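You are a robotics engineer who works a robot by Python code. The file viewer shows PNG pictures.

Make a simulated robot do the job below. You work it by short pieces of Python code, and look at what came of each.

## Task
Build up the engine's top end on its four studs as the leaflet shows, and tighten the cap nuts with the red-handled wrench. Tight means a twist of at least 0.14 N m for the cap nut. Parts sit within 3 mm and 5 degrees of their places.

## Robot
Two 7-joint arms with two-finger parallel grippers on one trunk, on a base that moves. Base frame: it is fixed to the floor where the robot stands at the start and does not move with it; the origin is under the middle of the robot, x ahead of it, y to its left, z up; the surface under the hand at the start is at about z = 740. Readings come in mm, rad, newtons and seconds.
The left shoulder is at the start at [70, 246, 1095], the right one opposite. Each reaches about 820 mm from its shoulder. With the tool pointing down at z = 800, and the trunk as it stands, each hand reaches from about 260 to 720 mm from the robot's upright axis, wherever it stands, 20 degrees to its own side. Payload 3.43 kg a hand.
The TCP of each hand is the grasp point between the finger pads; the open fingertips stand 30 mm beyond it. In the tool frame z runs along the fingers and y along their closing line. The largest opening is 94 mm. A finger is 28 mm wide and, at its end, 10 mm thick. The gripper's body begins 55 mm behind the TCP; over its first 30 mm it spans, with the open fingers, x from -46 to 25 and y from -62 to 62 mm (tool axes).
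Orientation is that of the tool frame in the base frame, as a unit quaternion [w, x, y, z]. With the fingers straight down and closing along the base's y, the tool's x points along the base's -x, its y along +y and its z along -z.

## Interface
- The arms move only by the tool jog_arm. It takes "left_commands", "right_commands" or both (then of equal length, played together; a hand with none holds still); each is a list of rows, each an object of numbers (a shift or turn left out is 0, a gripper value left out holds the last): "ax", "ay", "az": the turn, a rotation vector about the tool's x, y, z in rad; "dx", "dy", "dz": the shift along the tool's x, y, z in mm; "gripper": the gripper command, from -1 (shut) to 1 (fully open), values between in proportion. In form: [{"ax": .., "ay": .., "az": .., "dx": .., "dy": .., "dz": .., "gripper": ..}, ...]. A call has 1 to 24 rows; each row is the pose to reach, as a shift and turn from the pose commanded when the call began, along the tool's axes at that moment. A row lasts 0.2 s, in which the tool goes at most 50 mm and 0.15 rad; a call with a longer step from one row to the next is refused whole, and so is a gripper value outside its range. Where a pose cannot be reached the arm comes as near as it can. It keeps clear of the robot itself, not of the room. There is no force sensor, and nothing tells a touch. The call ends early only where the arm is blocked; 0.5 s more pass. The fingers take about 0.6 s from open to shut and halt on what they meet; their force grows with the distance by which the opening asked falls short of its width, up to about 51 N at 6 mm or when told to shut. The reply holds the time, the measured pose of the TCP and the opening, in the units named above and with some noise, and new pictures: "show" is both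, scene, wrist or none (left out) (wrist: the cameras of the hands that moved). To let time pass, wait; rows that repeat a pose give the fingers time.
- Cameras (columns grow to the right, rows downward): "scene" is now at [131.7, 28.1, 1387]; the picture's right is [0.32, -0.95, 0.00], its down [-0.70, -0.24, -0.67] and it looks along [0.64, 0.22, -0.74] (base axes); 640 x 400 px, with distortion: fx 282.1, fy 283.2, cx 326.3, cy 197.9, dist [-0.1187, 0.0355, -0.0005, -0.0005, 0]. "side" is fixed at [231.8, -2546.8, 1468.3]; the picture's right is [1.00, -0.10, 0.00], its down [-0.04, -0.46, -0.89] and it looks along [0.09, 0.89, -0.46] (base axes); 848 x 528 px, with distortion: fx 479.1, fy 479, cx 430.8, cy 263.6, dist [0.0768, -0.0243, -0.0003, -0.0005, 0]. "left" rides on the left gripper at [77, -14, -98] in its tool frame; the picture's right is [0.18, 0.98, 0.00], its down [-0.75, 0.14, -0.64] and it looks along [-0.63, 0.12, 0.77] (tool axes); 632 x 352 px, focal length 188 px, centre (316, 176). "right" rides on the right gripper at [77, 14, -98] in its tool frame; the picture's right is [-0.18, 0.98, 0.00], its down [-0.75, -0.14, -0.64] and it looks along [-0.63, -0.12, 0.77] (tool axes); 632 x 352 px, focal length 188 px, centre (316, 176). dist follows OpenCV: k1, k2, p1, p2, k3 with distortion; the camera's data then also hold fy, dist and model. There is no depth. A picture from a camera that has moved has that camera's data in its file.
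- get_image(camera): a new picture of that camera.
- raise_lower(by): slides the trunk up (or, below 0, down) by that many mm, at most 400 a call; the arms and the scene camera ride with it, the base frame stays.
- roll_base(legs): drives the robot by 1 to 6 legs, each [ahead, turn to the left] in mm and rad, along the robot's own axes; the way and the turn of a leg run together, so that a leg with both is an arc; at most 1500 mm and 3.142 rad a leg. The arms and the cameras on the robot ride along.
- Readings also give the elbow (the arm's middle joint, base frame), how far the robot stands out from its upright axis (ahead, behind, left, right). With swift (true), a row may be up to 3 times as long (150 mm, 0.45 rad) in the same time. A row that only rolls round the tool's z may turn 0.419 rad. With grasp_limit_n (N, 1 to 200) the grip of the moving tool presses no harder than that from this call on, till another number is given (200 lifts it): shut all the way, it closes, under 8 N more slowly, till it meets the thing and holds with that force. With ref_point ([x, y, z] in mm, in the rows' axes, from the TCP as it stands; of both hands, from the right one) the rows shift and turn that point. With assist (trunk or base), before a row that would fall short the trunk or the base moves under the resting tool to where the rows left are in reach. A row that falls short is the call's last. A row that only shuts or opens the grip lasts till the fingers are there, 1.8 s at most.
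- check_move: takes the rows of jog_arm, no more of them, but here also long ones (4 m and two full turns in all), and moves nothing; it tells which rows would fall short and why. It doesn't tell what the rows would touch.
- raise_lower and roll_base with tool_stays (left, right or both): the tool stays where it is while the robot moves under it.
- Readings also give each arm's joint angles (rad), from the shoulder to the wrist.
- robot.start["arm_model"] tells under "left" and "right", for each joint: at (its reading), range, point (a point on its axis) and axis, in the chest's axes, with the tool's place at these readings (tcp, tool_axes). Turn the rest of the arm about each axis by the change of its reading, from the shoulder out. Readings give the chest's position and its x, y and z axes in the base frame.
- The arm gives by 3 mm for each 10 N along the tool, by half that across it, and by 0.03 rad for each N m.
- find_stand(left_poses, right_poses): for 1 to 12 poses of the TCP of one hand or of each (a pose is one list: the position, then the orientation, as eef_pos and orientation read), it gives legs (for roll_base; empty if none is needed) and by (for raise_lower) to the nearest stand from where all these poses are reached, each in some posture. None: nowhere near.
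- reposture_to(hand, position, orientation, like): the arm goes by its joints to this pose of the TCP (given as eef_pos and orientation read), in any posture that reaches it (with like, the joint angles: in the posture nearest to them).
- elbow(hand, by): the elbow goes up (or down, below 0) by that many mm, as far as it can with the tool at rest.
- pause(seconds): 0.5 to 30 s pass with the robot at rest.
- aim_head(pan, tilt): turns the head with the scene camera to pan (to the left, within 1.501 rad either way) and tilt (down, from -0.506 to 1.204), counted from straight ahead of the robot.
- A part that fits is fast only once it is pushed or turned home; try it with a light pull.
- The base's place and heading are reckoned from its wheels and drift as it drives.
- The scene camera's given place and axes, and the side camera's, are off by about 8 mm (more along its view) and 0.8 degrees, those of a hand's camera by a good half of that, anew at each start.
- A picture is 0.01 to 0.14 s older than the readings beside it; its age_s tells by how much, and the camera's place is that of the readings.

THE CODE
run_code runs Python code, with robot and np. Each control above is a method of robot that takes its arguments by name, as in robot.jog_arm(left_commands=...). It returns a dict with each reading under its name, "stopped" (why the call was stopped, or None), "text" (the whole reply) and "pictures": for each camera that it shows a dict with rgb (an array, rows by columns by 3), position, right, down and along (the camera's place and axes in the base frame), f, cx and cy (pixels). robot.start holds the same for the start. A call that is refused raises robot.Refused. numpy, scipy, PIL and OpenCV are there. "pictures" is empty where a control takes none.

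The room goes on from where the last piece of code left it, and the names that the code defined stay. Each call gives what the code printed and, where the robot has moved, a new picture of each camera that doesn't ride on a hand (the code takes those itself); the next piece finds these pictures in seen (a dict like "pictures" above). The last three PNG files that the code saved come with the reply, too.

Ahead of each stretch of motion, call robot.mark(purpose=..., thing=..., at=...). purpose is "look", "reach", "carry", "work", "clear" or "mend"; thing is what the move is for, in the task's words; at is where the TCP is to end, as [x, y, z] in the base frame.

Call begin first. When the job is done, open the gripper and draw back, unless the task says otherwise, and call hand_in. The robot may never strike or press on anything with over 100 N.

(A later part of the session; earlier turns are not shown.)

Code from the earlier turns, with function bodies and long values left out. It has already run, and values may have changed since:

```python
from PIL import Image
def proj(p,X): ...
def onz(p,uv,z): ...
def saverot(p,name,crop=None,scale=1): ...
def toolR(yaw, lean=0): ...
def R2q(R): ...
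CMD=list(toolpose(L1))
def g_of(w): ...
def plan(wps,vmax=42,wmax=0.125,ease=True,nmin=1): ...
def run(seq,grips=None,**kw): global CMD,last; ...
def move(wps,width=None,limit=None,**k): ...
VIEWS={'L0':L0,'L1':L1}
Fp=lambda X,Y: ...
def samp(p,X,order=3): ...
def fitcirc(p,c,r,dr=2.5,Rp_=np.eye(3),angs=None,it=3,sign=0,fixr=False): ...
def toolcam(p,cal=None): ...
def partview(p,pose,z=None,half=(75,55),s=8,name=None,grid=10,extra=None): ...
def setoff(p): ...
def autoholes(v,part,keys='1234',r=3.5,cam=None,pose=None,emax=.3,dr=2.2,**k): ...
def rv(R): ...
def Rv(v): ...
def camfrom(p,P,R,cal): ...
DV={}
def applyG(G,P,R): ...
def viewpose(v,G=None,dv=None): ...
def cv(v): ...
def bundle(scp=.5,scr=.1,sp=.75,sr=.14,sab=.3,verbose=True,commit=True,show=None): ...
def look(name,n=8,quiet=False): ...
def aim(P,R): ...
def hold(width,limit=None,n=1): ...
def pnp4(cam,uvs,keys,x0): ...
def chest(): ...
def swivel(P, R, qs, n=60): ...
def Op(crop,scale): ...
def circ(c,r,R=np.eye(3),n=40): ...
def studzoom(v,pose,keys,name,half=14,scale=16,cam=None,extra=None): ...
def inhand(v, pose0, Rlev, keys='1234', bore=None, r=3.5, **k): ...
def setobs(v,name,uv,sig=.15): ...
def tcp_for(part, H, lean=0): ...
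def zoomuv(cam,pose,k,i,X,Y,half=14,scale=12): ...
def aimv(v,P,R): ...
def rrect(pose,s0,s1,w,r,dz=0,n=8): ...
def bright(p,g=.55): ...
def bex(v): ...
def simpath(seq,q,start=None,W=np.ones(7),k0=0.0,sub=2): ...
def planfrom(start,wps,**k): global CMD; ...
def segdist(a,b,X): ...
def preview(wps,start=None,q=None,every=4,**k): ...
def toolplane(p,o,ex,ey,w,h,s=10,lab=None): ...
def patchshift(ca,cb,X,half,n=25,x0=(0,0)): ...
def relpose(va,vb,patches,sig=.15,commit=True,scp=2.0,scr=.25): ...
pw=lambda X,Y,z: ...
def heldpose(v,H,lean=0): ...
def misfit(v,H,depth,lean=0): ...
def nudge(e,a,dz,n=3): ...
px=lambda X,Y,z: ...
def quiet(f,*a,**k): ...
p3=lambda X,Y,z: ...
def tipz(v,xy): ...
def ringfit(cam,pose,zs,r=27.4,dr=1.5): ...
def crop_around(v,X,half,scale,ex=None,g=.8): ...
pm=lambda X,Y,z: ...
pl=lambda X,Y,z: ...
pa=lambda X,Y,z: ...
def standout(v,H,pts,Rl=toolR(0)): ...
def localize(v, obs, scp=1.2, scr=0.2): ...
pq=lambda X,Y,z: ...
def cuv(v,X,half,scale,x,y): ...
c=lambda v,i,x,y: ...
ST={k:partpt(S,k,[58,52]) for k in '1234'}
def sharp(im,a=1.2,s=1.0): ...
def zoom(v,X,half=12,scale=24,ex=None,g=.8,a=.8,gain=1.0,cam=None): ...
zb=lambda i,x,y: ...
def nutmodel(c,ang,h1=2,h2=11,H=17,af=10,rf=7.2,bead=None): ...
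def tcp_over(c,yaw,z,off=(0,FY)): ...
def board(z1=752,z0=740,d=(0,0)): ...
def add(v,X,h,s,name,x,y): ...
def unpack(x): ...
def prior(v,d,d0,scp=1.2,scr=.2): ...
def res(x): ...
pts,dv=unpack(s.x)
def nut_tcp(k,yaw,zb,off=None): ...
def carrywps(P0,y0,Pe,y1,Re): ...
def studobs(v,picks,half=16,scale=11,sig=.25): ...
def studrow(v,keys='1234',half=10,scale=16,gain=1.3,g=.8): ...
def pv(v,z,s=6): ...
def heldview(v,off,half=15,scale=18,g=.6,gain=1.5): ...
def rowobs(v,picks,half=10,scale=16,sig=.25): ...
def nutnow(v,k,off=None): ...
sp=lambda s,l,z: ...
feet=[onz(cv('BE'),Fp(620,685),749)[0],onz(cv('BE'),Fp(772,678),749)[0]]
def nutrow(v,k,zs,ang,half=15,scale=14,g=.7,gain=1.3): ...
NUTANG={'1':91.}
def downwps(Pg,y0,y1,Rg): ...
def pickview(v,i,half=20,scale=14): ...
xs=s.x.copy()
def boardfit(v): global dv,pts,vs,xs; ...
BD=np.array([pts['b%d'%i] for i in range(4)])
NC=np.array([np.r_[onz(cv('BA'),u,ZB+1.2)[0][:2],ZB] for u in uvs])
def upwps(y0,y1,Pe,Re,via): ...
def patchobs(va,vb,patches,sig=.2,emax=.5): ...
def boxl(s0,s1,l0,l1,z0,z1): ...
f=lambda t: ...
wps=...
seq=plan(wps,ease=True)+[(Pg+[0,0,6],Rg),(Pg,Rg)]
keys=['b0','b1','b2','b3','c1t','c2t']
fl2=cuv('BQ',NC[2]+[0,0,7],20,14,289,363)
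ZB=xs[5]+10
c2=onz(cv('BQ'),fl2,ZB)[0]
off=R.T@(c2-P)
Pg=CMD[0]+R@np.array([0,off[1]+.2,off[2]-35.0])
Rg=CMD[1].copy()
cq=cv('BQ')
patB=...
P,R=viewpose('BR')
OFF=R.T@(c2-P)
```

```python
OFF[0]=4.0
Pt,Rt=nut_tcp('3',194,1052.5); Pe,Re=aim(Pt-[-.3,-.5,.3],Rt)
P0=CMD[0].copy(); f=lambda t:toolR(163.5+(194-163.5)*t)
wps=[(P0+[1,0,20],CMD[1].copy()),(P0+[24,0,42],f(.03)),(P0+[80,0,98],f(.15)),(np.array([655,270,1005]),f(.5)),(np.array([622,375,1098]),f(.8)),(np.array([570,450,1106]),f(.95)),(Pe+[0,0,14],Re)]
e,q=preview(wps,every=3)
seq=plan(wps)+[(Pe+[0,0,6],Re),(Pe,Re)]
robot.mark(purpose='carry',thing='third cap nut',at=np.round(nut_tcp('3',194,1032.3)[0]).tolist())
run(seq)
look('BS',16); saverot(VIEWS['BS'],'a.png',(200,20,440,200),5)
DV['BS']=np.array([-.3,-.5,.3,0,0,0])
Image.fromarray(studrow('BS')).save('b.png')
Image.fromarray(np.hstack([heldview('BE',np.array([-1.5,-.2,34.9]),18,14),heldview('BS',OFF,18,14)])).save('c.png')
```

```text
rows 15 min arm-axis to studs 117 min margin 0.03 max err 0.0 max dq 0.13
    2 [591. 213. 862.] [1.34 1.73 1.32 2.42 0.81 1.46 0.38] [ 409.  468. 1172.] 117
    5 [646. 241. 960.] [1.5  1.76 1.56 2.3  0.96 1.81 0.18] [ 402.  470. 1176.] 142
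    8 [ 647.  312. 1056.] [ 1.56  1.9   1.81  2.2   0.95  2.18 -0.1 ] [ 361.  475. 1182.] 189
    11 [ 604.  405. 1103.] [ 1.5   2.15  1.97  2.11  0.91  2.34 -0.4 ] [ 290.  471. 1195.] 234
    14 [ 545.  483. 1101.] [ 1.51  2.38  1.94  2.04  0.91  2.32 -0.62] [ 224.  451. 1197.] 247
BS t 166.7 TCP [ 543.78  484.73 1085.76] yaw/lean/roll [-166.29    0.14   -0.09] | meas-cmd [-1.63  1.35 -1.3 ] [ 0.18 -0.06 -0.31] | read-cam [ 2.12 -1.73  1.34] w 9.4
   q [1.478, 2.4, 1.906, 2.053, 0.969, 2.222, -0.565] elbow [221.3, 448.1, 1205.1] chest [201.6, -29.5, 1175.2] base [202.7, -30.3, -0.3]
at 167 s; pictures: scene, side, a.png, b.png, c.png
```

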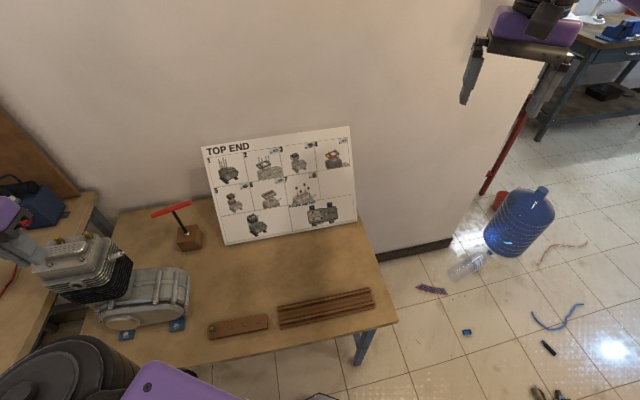

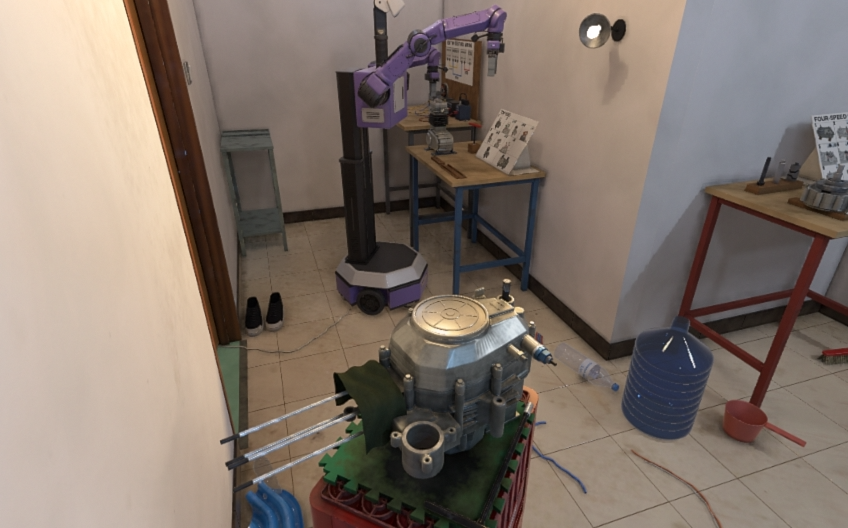

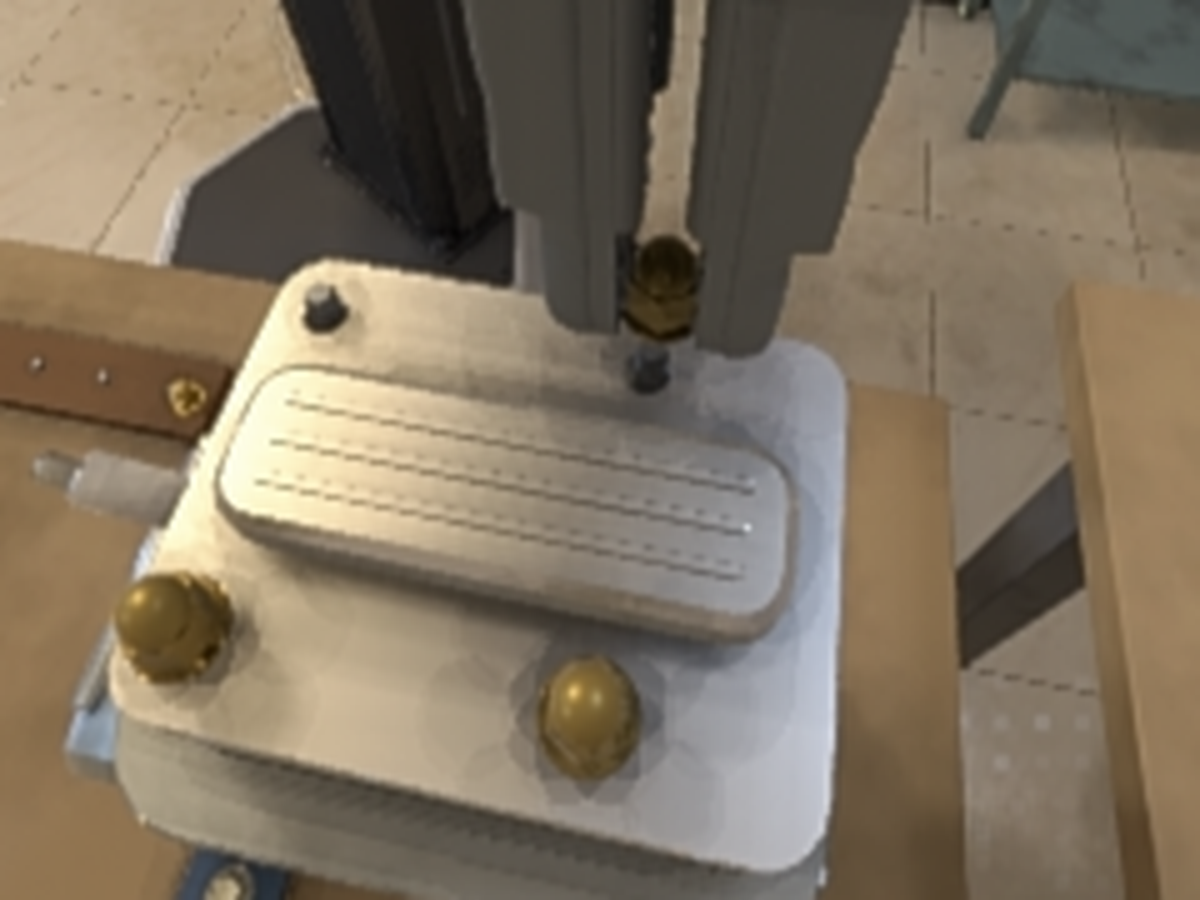

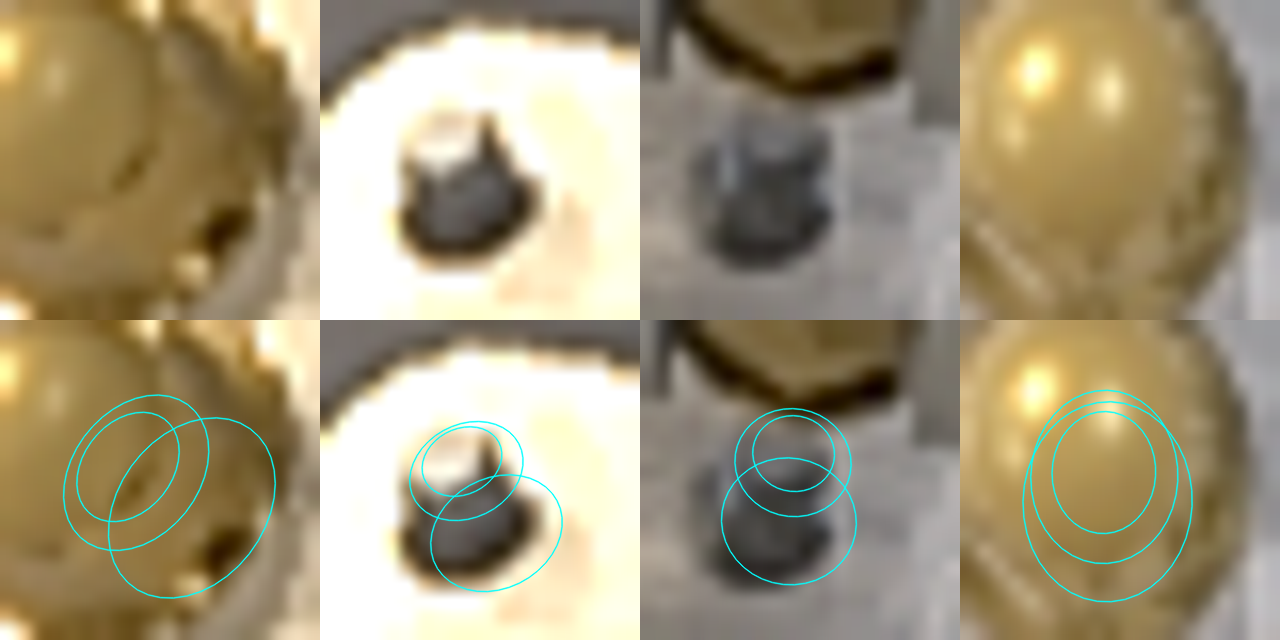

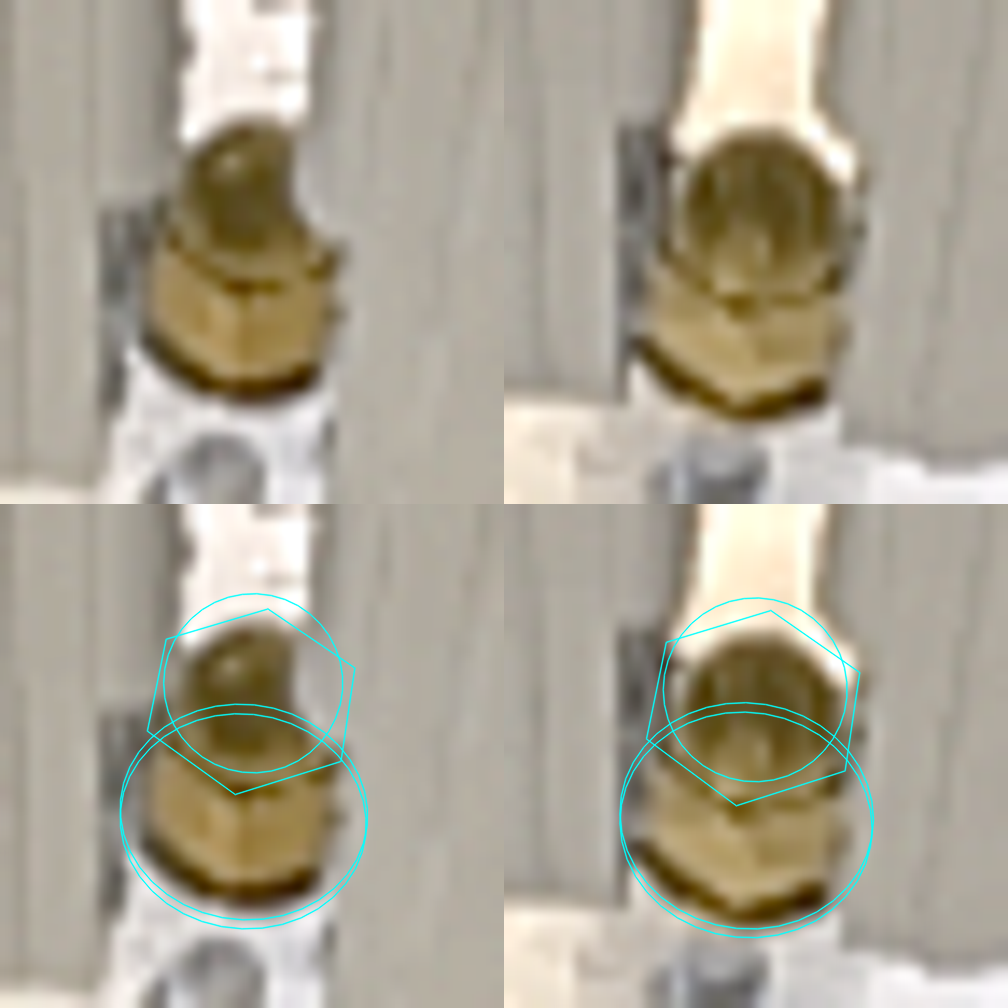

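```python
ob=rowobs('BS',{'2':(448,140),'3':(778,133)}); localize('BS',ob,scp=2)
def flangeobs(v,k,z=1033.2,sig=.35):
    cam=cv(v); samp(cam,np.zeros((1,3))+900); c,r,e=fitcirc(cam,np.r_[ST[k][:2],z],6.6,dr=1.6,fixr=False); print('  flange',k,c-np.r_[ST[k][:2],z],'r %.2f e %.2f'%(r,e))
    return (np.r_[ST[k][:2],z],proj(cam,c)[0],sig)
ob2=[flangeobs('BS','4')]+patchobs('BP','BS',[(BD[1],14),(sp(48,0,1040),7),(sp(58,-29,1028.5),8),(feet[0],9)],.3)
flangeobs('BS','1')
localize('BS',ob+ob2,scp=2); nutnow('BS','3')
Image.fromarray(studrow('BS','23',gain=1.0)).save('a.png')
Image.fromarray(np.vstack([nutrow('BS','1',(1032.3,1033.3),91,17,12),nutrow('BS','4',(1032.3,1033.3),104,17,12)])).save('b.png')
```

```text
BS dv [-0.73  0.15  0.11  0.04 -0.09 -0.11] res px [[0.15, -0.09], [-0.04, 0.07]]
  flange 4 [-0.31 -0.02  0.  ] r 6.82 e 0.41
   [551. 171. 755.] shift [-0.5  -0.84] e 0.35
   [ 571.  508. 1040.] shift [-0.46  5.42] e 1.38
   [ 597.  525. 1028.] shift [-0.41 -0.22] e 0.80
   [673. 380. 749.] shift [ 0.41 -0.06] e 0.28
  flange 1 [-0.28 -1.31  0.  ] r 7.15 e 0.49
BS dv [-0.58  0.16  0.19  0.06 -0.06 -0.12] res px [[0.09, 0.0], [-0.04, 0.17], [0.13, -0.32], [0.0, -0.31], [-0.07, 0.24]]
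BS nut bottom - stud tip [-0.24  0.69 16.16] tilt [0.06 0.06]
at 167 s; pictures: a.png, b.png
```

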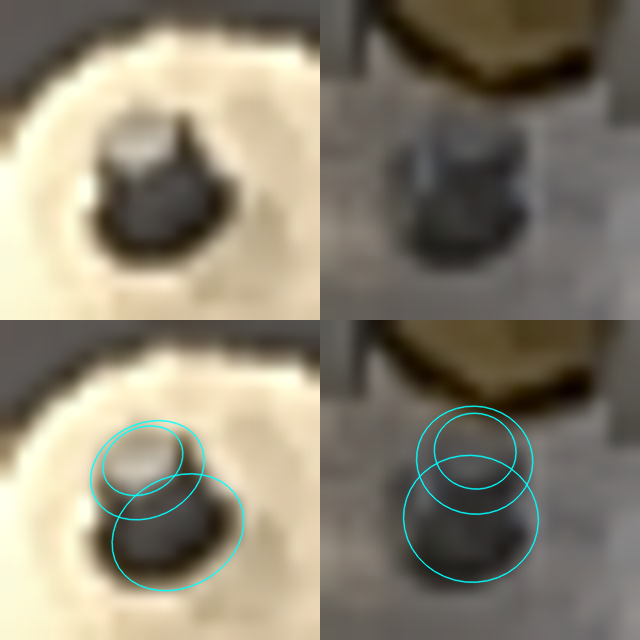

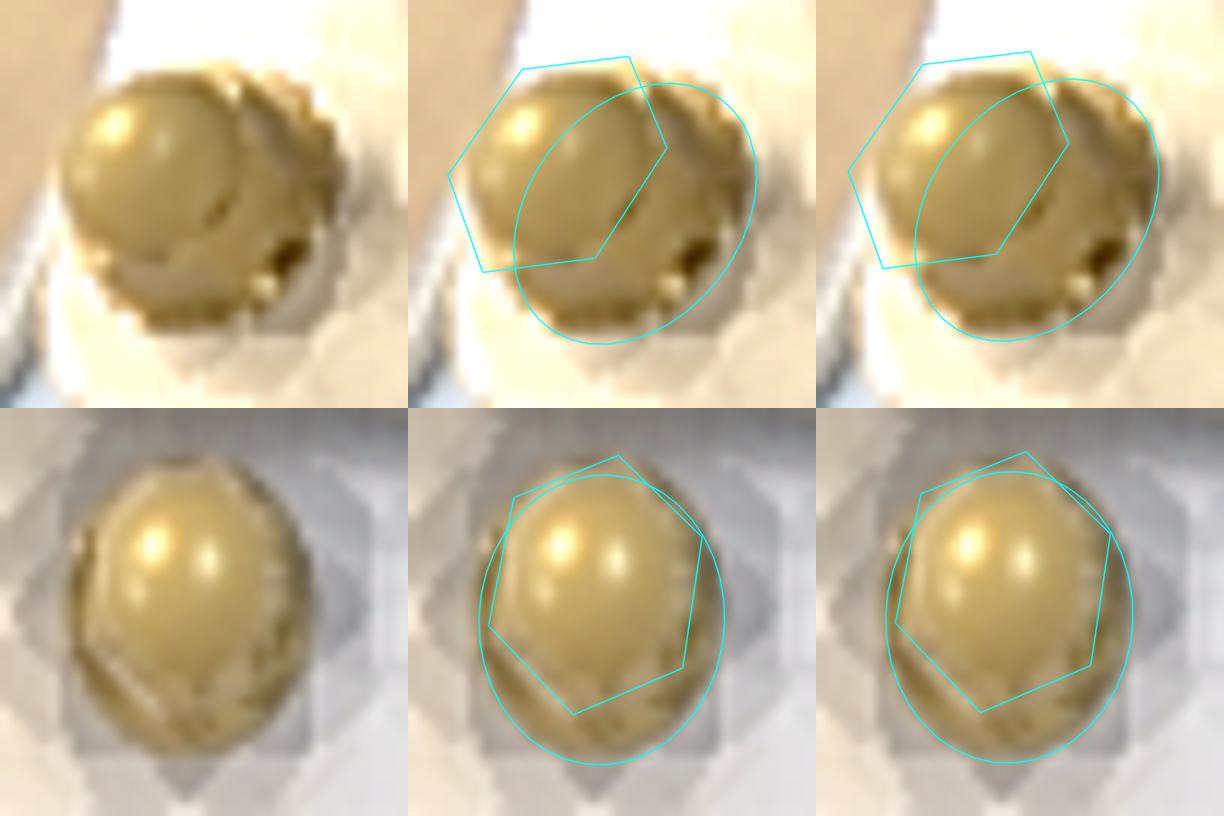

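```python
OFF[0]=4.2
Pc,Rc_=aimv('BS',*nut_tcp('3',194,1037.2))
move([(Pc+[0,0,6],Rc_),(Pc,Rc_)],vmax=9)
look('BT',16); DV['BT']=DV['BS'].copy()
pat3=[(sp(58,-29,1028.5),8),(sp(49,0,1040),7),(sp(-26,0,1040),7),(ST['1']+[0,0,4],6),(ST['4']+[0,0,2],7),(ST['2']-[0,0,3],4),(BD[1],14),(NC[3]+[0,0,5],12)]
relpose('BS','BT',pat3); nutnow('BT','3')
```

```text
BT t 167.7 TCP [ 544.82  482.43 1069.15] yaw/lean/roll [-165.87    0.14   -0.11] | meas-cmd [-0.69 -0.22 -2.72] [ 0.26 -0.12 -0.  ] | read-cam [0.98 0.17 3.25] w 9.4
   q [1.508, 2.405, 1.852, 2.072, 0.956, 2.189, -0.534] elbow [220.3, 447.2, 1197.8] chest [201.7, -29.6, 1175.2] base [202.7, -30.2, -0.3]
   [ 597.  525. 1028.] shift [0.07 0.09] e 0.16
   [ 571.  509. 1040.] shift [0.22 0.09] e 0.57
   [ 589.  436. 1040.] shift [-0.15  0.24] e 0.65
   [ 615.  439. 1040.] shift [-0.05  0.02] e 0.32
   [ 601.  496. 1038.] shift [0.1  0.06] e 0.35
   [ 564.  427. 1033.] shift [-0.3  -0.06] e 0.18
   [551. 171. 755.] shift [-0.52 -0.69] e 0.30
   [534. 248. 757.] shift [-0.97 -1.12] e 1.41
BT dv [-0.63 -0.07  0.01  0.15 -0.08 -0.02] +- [0.06 0.07 0.17 0.05 0.06 0.04] res px [0.04 0.1  0.11 0.17 0.1 ]
BT nut bottom - stud tip [-0.04 -0.18  0.79] tilt [0.02 0.08]
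at 168 s; pictures: scene, side
```

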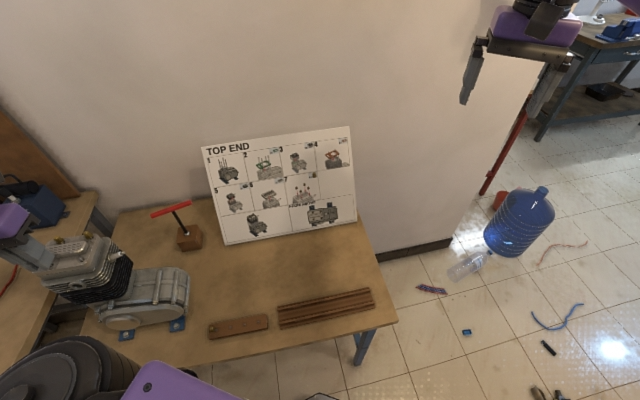

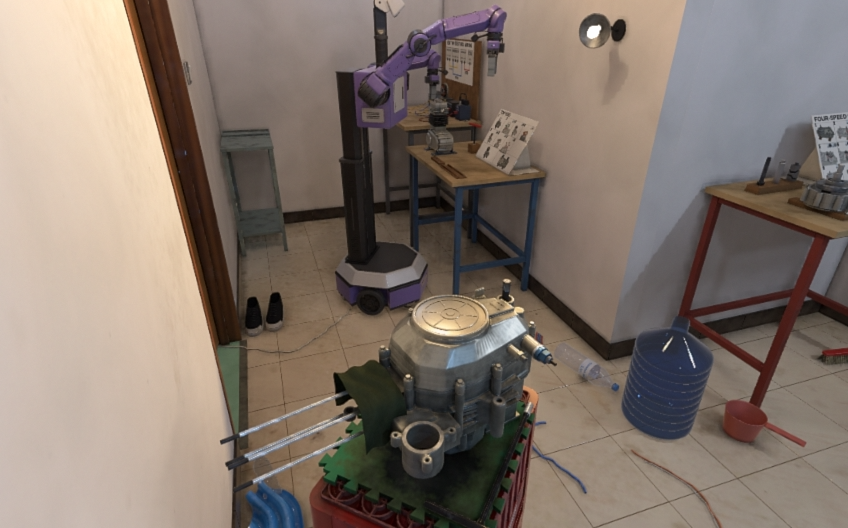

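```python
Pc=CMD[0]+[0,.1,-6.0]; Rc_=CMD[1].copy()
run([(CMD[0]*.6+Pc*.4,Rc_),(CMD[0]*.25+Pc*.75,Rc_),(Pc,Rc_)])
look('BU',16); DV['BU']=DV['BT'].copy()
relpose('BT','BU',pat3,scp=3); nutnow('BU','3')
Image.fromarray(np.hstack([heldview(v,OFF,18,14) for v in ('BT','BU')])).save('b.png')
```

```text
BU t 168.7 TCP [ 543.59  482.75 1065.29] yaw/lean/roll [-165.81    0.18   -0.16] | meas-cmd [-1.92  0.   -0.59] [ 0.32 -0.14  0.05] | read-cam [ 3.41 -0.95  2.21] w 9.4
   q [1.517, 2.405, 1.833, 2.075, 0.951, 2.176, -0.525] elbow [218.1, 450.9, 1193.4] chest [200.2, -29.8, 1174.6] base [202.7, -30.2, -0.3]
   [ 597.  525. 1028.] shift [0.25 0.13] e 0.06
   [ 571.  509. 1040.] shift [0.64 0.51] e 0.43
   [ 589.  436. 1040.] shift [0.2  1.35] e 0.49
   [ 615.  439. 1040.] shift [-0.01  1.35] e 0.29
   [ 601.  496. 1038.] shift [0.19 0.49] e 0.32
   [ 564.  427. 1033.] shift [0.45 1.38] e 0.15
   [551. 171. 755.] shift [-0.44  1.63] e 0.24
   [534. 248. 757.] shift [-1.04 -3.33] e 0.28
BU dv [-0.65 -0.64  1.57  0.27 -0.18  0.07] +- [0.06 0.06 0.13 0.05 0.07 0.04] res px [0.07 0.14 0.08 0.18 0.13 0.03 0.39 1.48]
BU nut bottom - stud tip [ 0.   -0.56 -3.64] tilt [0.13 0.21]
at 169 s; pictures: scene, side, b.png
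```

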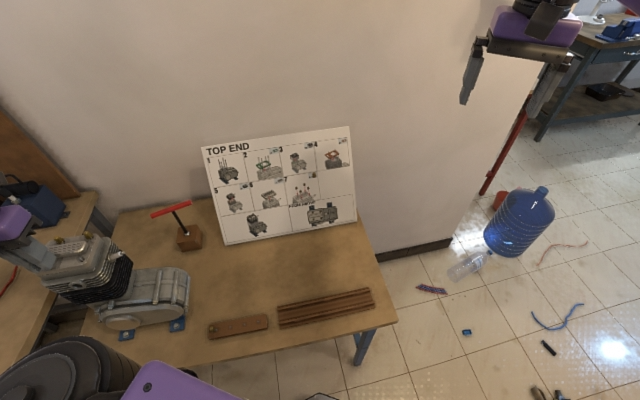

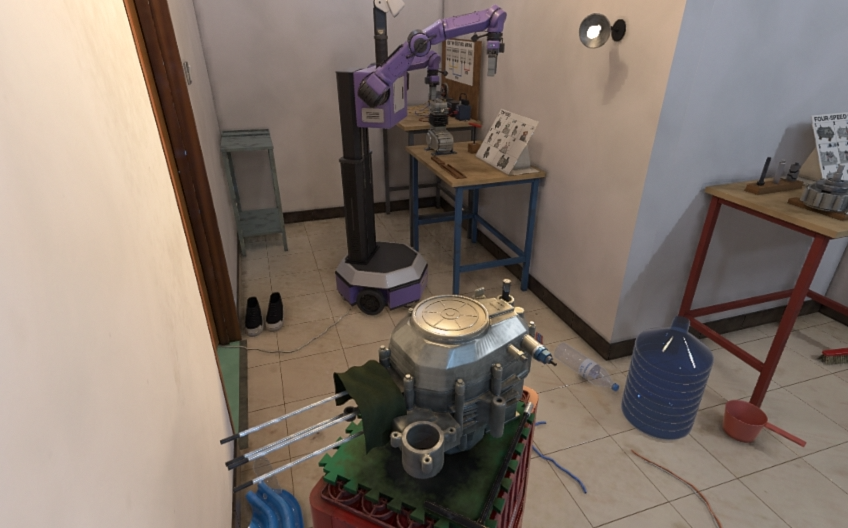

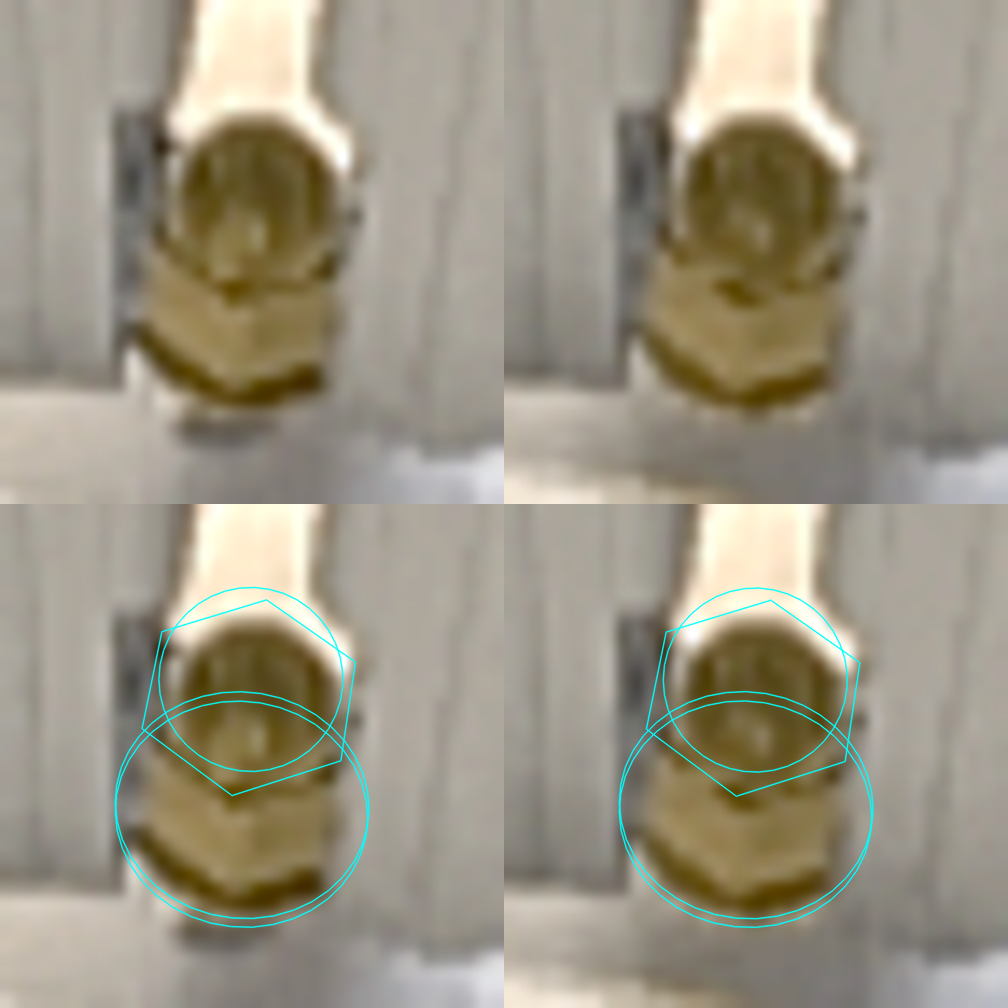

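```python
NUTANG['3']=104.
P=CMD[0].copy();R=CMD[1].copy()
Pt,Rt=tcp_over(NC[3],180.6,ZB+35.0,(4,-.2)); Pg,Rg=aim(Pt-[0,.6,.5],Rt)
f=lambda t:toolR(194+(180.6-194)*t)
st=(P+[0,0,12],R)
wps=[(P+[0,0,32],R),(np.array([575,445,1106]),f(.1)),(np.array([625,372,1096]),f(.3)),(np.array([655,280,1000]),f(.6)),(Pg+[80,0,95],f(.92)),(Pg+[26,0,38],Rg),(Pg+[1,0,18],Rg)]
e,q=preview(wps+[(Pg,Rg)],start=st,every=1)
```

```text
rows 15 min arm-axis to studs 112 min margin 0.06 max err 0.0 max dq 0.14
    0 [ 546.  483. 1098.] [ 1.47  2.39  1.94  2.04  0.96  2.27 -0.59] [ 222.  449. 1205.] 246
    1 [ 570.  452. 1106.] [ 1.47  2.29  1.98  2.07  0.95  2.31 -0.51] [ 247.  459. 1204.] 247
    2 [ 595.  418. 1104.] [ 1.48  2.19  1.99  2.09  0.93  2.33 -0.41] [ 277.  468. 1200.] 239
    3 [ 618.  385. 1099.] [ 1.49  2.08  1.97  2.11  0.92  2.32 -0.31] [ 308.  473. 1196.] 228
    4 [ 632.  355. 1089.] [ 1.52  2.    1.93  2.14  0.93  2.3  -0.2 ] [ 331.  475. 1191.] 215
    5 [ 644.  324. 1063.] [ 1.55  1.93  1.84  2.18  0.94  2.2  -0.07] [ 352.  475. 1184.] 194
    6 [ 652.  297. 1030.] [1.56 1.87 1.72 2.21 0.96 2.07 0.07] [ 370.  474. 1180.] 173
    7 [655. 278. 996.] [1.55 1.83 1.63 2.23 0.97 1.94 0.18] [ 381.  473. 1178.] 156
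    8 [648. 265. 961.] [1.52 1.82 1.54 2.27 0.96 1.81 0.27] [ 385.  472. 1176.] 141
    9 [632. 253. 924.] [1.48 1.82 1.44 2.32 0.93 1.68 0.36] [ 385.  472. 1175.] 127
    10 [613. 248. 888.] [1.44 1.82 1.35 2.36 0.89 1.55 0.44] [ 383.  473. 1174.] 117
    11 [590. 248. 858.] [1.39 1.84 1.26 2.39 0.83 1.43 0.52] [ 376.  474. 1175.] 112
    12 [560. 248. 830.] [1.34 1.86 1.17 2.43 0.74 1.32 0.6 ] [ 369.  474. 1177.] 117
    13 [530. 248. 805.] [1.28 1.87 1.07 2.45 0.64 1.22 0.7 ] [ 364.  475. 1178.] 127
    14 [529. 248. 787.] [1.28 1.82 1.02 2.41 0.61 1.17 0.76] [ 377.  474. 1174.] 121
at 169 s; pictures: none, as the robot has not moved
```

```python
robot.mark(purpose='clear',thing='third cap nut',at=(P+[0,0,32]).round().tolist())
run([(P+[0,0,dz],R) for dz in (1.5,1.7,1.7,12,30)],[g_of(9.),g_of(20),g_of(22),g_of(26),g_of(26)])
look('BV',12,True)
robot.mark(purpose='reach',thing='fourth cap nut',at=np.round(Pg).tolist())
seq=plan(wps[1:])+[(Pg+[0,0,6],Rg),(Pg,Rg)]
run(seq,[g_of(26)]*len(seq))
look('BW',16); DV['BW']=np.array([0,.6,.5,0,0,0]); saverot(VIEWS['BW'],'a.png',None,2.2)
keys=['b0','b1','b2','b3','c1t','c2t']
Image.fromarray(np.hstack([zoom('BW',pts[k],10,12,[circ(pts[k],.3)],g=.7,gain=1.4) for k in keys])).save('b.png')
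DV['BV']=DV['BS'].copy()
Image.fromarray(np.hstack([pickview('BW',3),zoom('BV',ST['3'],20,14)])).save('c.png')
```

```text
BW t 173.9 TCP [527.75 247.24 786.07] yaw/lean/roll [-179.42   -0.      0.01] | meas-cmd [-1.15 -0.45 -0.84] [ 0.05  0.05 -0.04] | read-cam [ 2.35 -0.54  1.13] w 26.0
   q [1.222, 1.815, 1.077, 2.417, 0.618, 1.157, 0.771] elbow [380.5, 476.0, 1177.7] chest [201.0, -29.7, 1173.4] base [202.7, -30.3, -0.3]
at 174 s; pictures: scene, side, a.png, b.png, c.png
```

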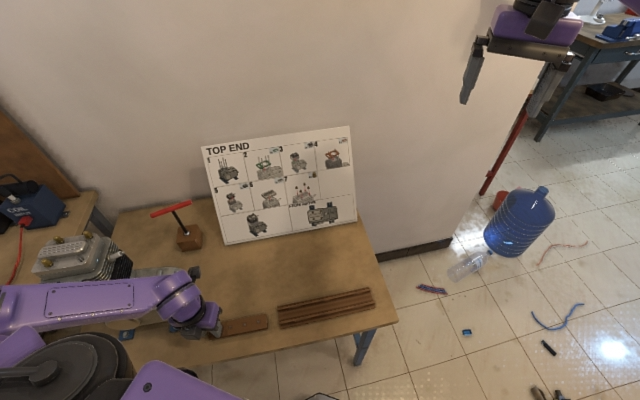

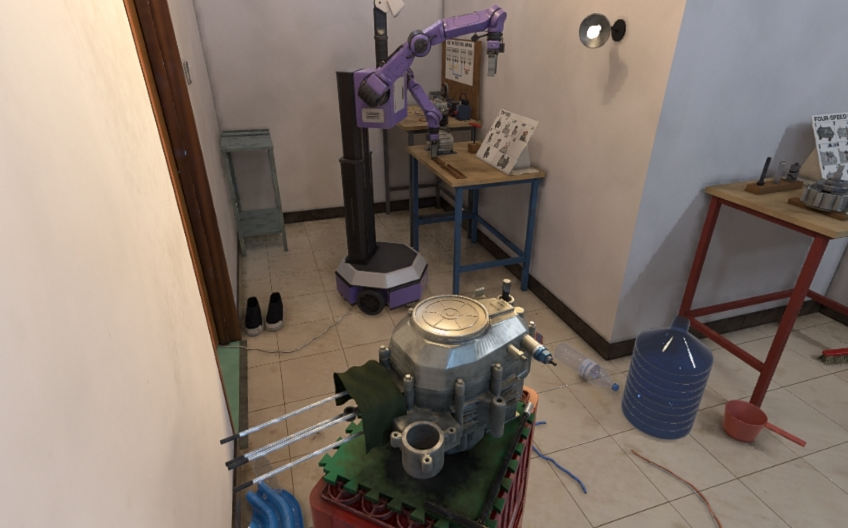

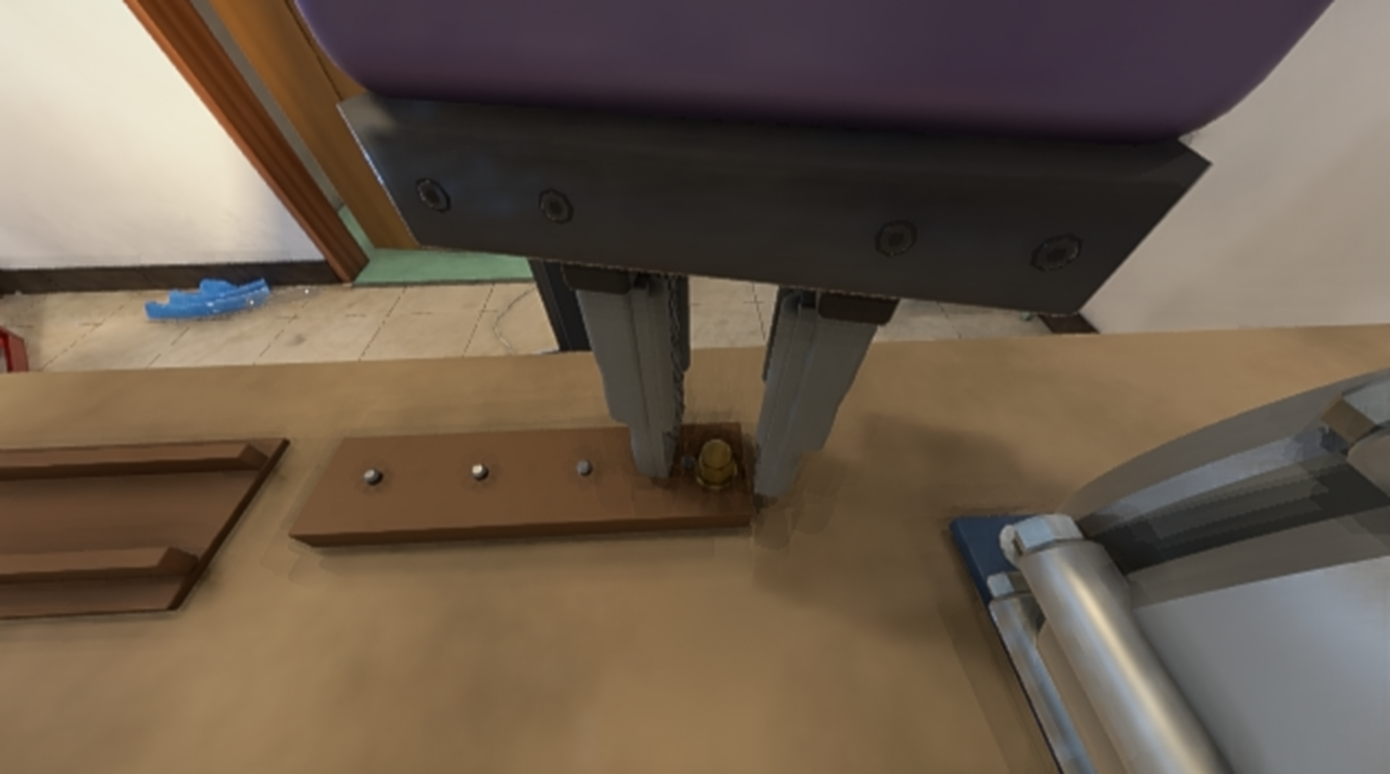

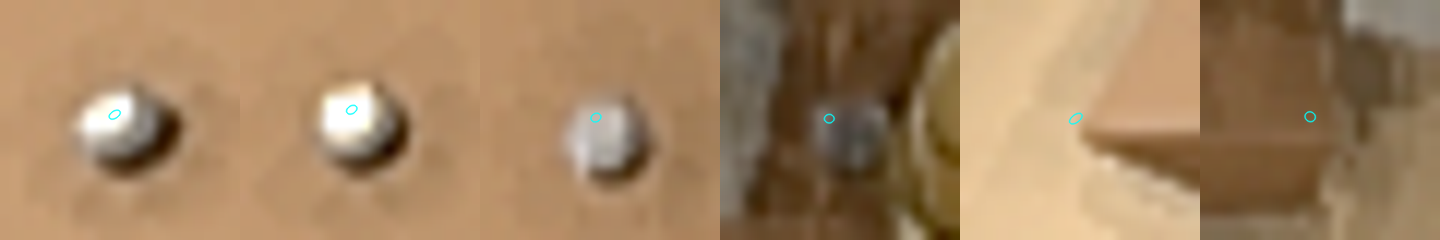

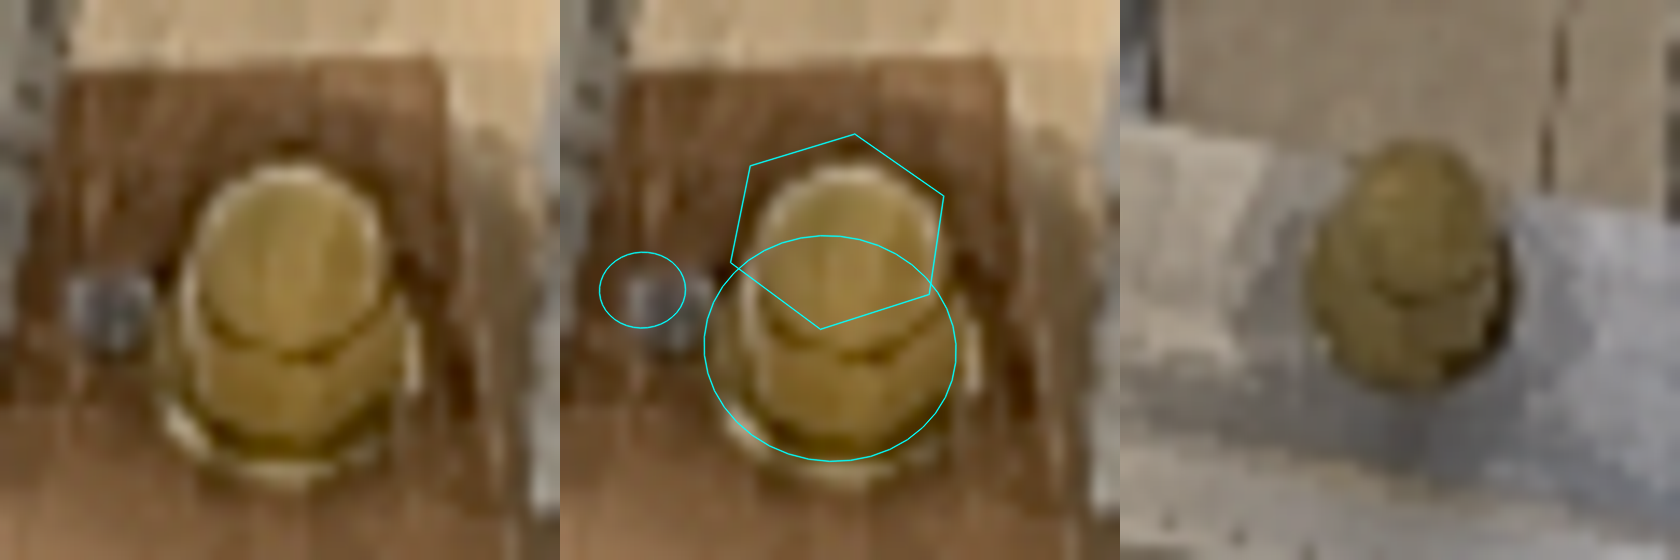

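```python
for k,xy in [('b0',(128,131)),('b1',(363,128)),('b2',(610,139)),('b3',(850,135)),('c1t',(1080,133)),('c2t',(1336,140))]: add('BW',pts[k],10,12,k,*xy)
add('BW',NC[3]+[0,0,7],20,14,'c3t',442,58)
fl3=cuv('BW',NC[3]+[0,0,7],20,14,285,372)
boardfit('BW'); ZB=xs[5]+10
c3=onz(cv('BW'),fl3,ZB)[0]; print(c3,NC[3]); P,R=viewpose('BW'); off=R.T@(c3-P); print('nut in tool',off)
Image.fromarray(np.hstack([zoom('BW',c3+[0,0,6],13,15,None,g=.7,gain=1.5)]+[zoom('BW',c3+[0,0,6],13,15,nutmodel(c3,a,h1=2,h2=11,rf=6.8)[:9],g=.7,gain=1.5) for a in (90,104,118)])).save('b.png')
```

```text
[547.05 187.76 103.89 143.8   35.01 742.18 755.21] [0.3  0.26 0.07 0.39 0.17 0.38 0.38]
{'BA': array([-0.48,  1.42,  2.11,  0.  ,  0.05, -0.12]), 'BB': array([ 0.06,  1.42,  0.42, -0.03,  0.04, -0.22]), 'BJ': array([ 0.22,  1.4 , -0.89, -0.09,  0.14, -0.19]), 'BQ': array([-0.62,  0.23,  1.16, -0.18,  0.07,  0.06]), 'BW': array([-0.99, -0.82,  0.32, -0.02,  0.07,  0.11])}
max res 0.7058556950047149
[534.52 247.76 752.18] [534.1  248.1  752.37]
nut in tool [ 5.47 -1.27 34.83]
at 174 s; pictures: b.png
```

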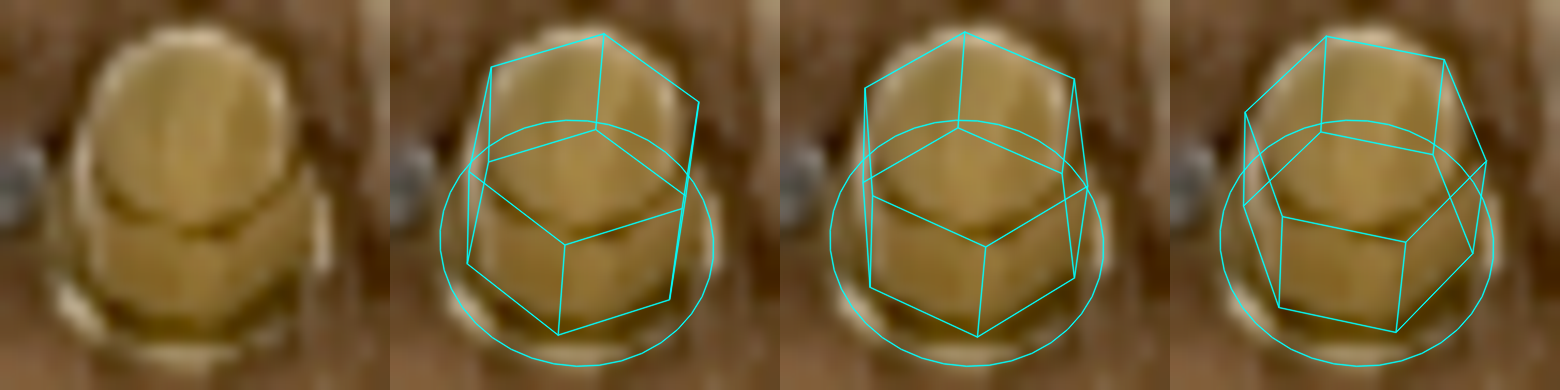

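```python
Pg,Rg=aimv('BW',*tcp_over(c3,197,ZB+35.1,(4.5,-.2))); print(Pg-CMD[0])
seq=plan([(Pg,Rg)],wmax=.145,ease=False)
run(seq+[(Pg,Rg)],[g_of(24)]*(len(seq)-1)+[g_of(20),-1],grasp_limit_n=10)
look('BX',16); DV['BX']=DV['BW'].copy()
cq=cv('BW')
patB=[(pts['b0'],6),(pts['b1'],6),(pts['b2'],5),(pts['c1t'],7),(onz(cq,Fp(262,455),746)[0],10),(onz(cq,Fp(962,530),746)[0],7),(onz(cq,Fp(180,565),749)[0],12)]
relpose('BW','BX',patB)
P,R=viewpose('BX'); OFF=R.T@(c3-P); print(OFF); OFF[1]=-.2
Image.fromarray(np.hstack([heldview('BR',np.array([4.2,-.2,34.9]),18,14),heldview('BX',OFF,18,14)])).save('b.png')
```

```text
[ 1.17 -0.18  0.26]
BX t 175.6 TCP [529.06 247.97 784.87] yaw/lean/roll [-163.15   -0.06    0.06] | meas-cmd [-1.    0.46 -2.31] [-0.04  0.16 -0.06] | read-cam [ 2.64 -0.57  2.43] w 9.3
   q [1.271, 1.819, 1.035, 2.412, 0.62, 1.166, 1.04] elbow [381.7, 474.8, 1172.8] chest [200.9, -29.8, 1173.3] base [202.7, -30.3, -0.3]
   [560. 137. 755.] shift [-0.89 -1.21] e 0.31
   [551. 171. 755.] shift [-0.85 -1.28] e 0.29
   [543. 205. 755.] shift [-1.13 -0.76] e 0.31
   [581. 122. 752.] shift [-0.78 -0.96] e 0.21
   [557.  82. 746.] shift [-0.75 -0.88] e 0.23
   [536. 329. 746.] shift [-2.34 -0.58] e 1.05
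   [595.  94. 749.] shift [-0.68 -0.49] e 0.30
BX dv [-0.15 -0.02 -0.42 -0.24  0.06  0.05] +- [0.17 0.24 0.31 0.08 0.09 0.06] res px [0.18 0.3  0.29 0.02 0.07 0.26]
[ 3.49  0.19 34.36]
at 176 s; pictures: scene, side, b.png
```

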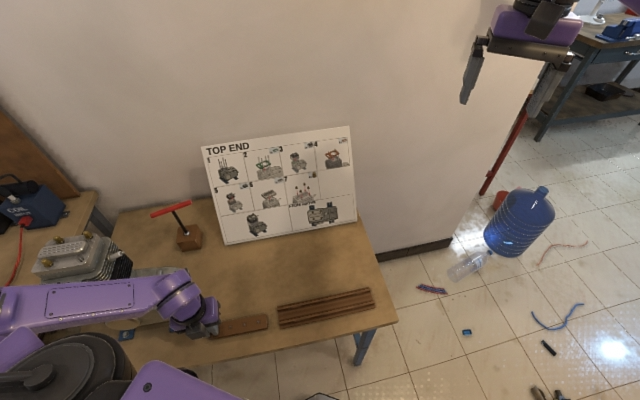

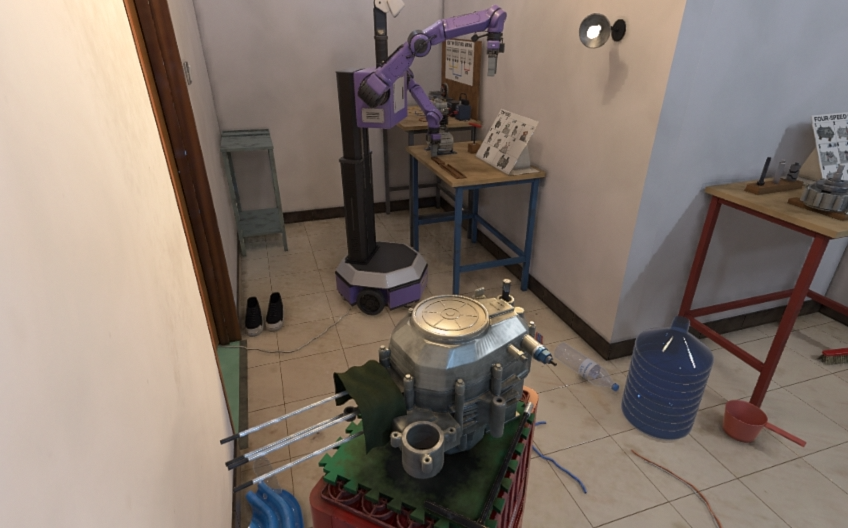

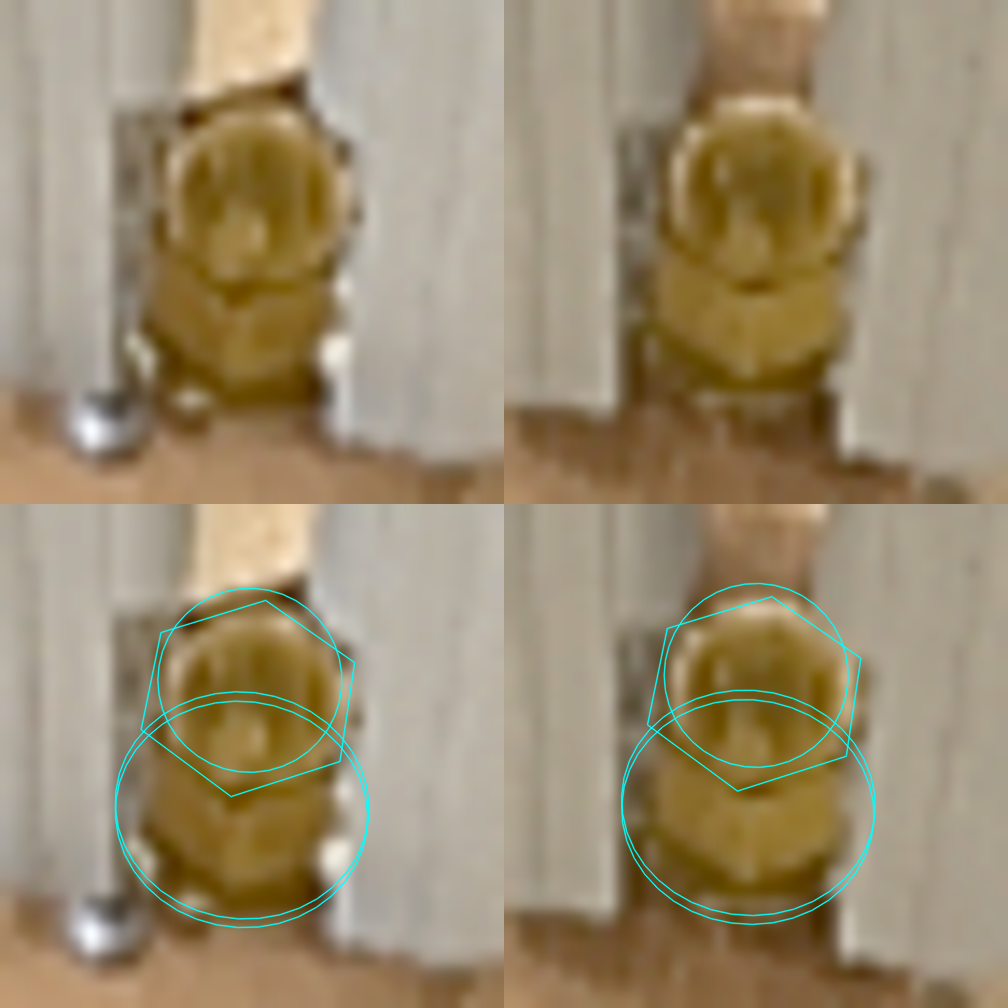

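```python
OFF[0]=3.35
Pt,Rt=nut_tcp('2',194,1052.5); Pe,Re=aim(Pt-[-.2,.1,.2],Rt)
P0=CMD[0].copy(); f=lambda t:toolR(197+(194-197)*t)
wps=[(P0+[1,0,20],CMD[1].copy()),(P0+[26,-3,42],f(.03)),(P0+[80,-6,98],f(.15)),(np.array([652,272,1000]),f(.5)),(np.array([618,362,1094]),f(.8)),(np.array([575,412,1103]),f(.95)),(Pe+[0,0,14],Re)]
e,q=preview(wps,every=3)
seq=plan(wps)+[(Pe+[0,0,6],Re),(Pe,Re)]
robot.mark(purpose='carry',thing='fourth cap nut',at=np.round(nut_tcp('2',194,1032.3)[0]).tolist())
run(seq)
look('BY',16); saverot(VIEWS['BY'],'a.png',None,2.2)
DV['BY']=np.array([-.2,.1,.2,0,0,0])
Image.fromarray(studrow('BY','2')).save('b.png')
Image.fromarray(np.hstack([heldview('BS',np.array([4.2,-.2,34.9]),18,14),heldview('BY',OFF,18,14)])).save('c.png')
```

```text
rows 13 min arm-axis to studs 114 min margin 0.05 max err 0.0 max dq 0.17
    2 [593. 242. 863.] [1.39 1.83 1.29 2.4  0.83 1.46 0.79] [ 381.  473. 1174.] 114
    5 [647. 260. 969.] [1.52 1.81 1.57 2.28 0.96 1.84 0.47] [ 388.  472. 1176.] 145
    8 [ 636.  324. 1070.] [1.54 1.95 1.87 2.2  0.94 2.23 0.04] [ 346.  476. 1184.] 200
    11 [ 573.  414. 1103.] [ 1.49  2.27  1.99  2.16  0.96  2.32 -0.37] [ 254.  462. 1198.] 245
    12 [ 560.  427. 1101.] [ 1.5   2.33  1.97  2.17  0.96  2.32 -0.43] [ 239.  457. 1197.] 247
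BY t 179.2 TCP [ 558.23  426.16 1086.59] yaw/lean/roll [-166.04    0.22    0.08] | meas-cmd [-1.62 -0.46 -0.13] [ 0.03 -0.18 -0.06] | read-cam [ 2.17 -1.96  0.61] w 9.4
   q [1.527, 2.332, 1.927, 2.187, 0.958, 2.285, -0.398] elbow [236.5, 459.3, 1187.2] chest [201.4, -30.0, 1171.9] base [202.7, -30.3, -0.3]
at 179 s; pictures: scene, side, a.png, b.png, c.png
```

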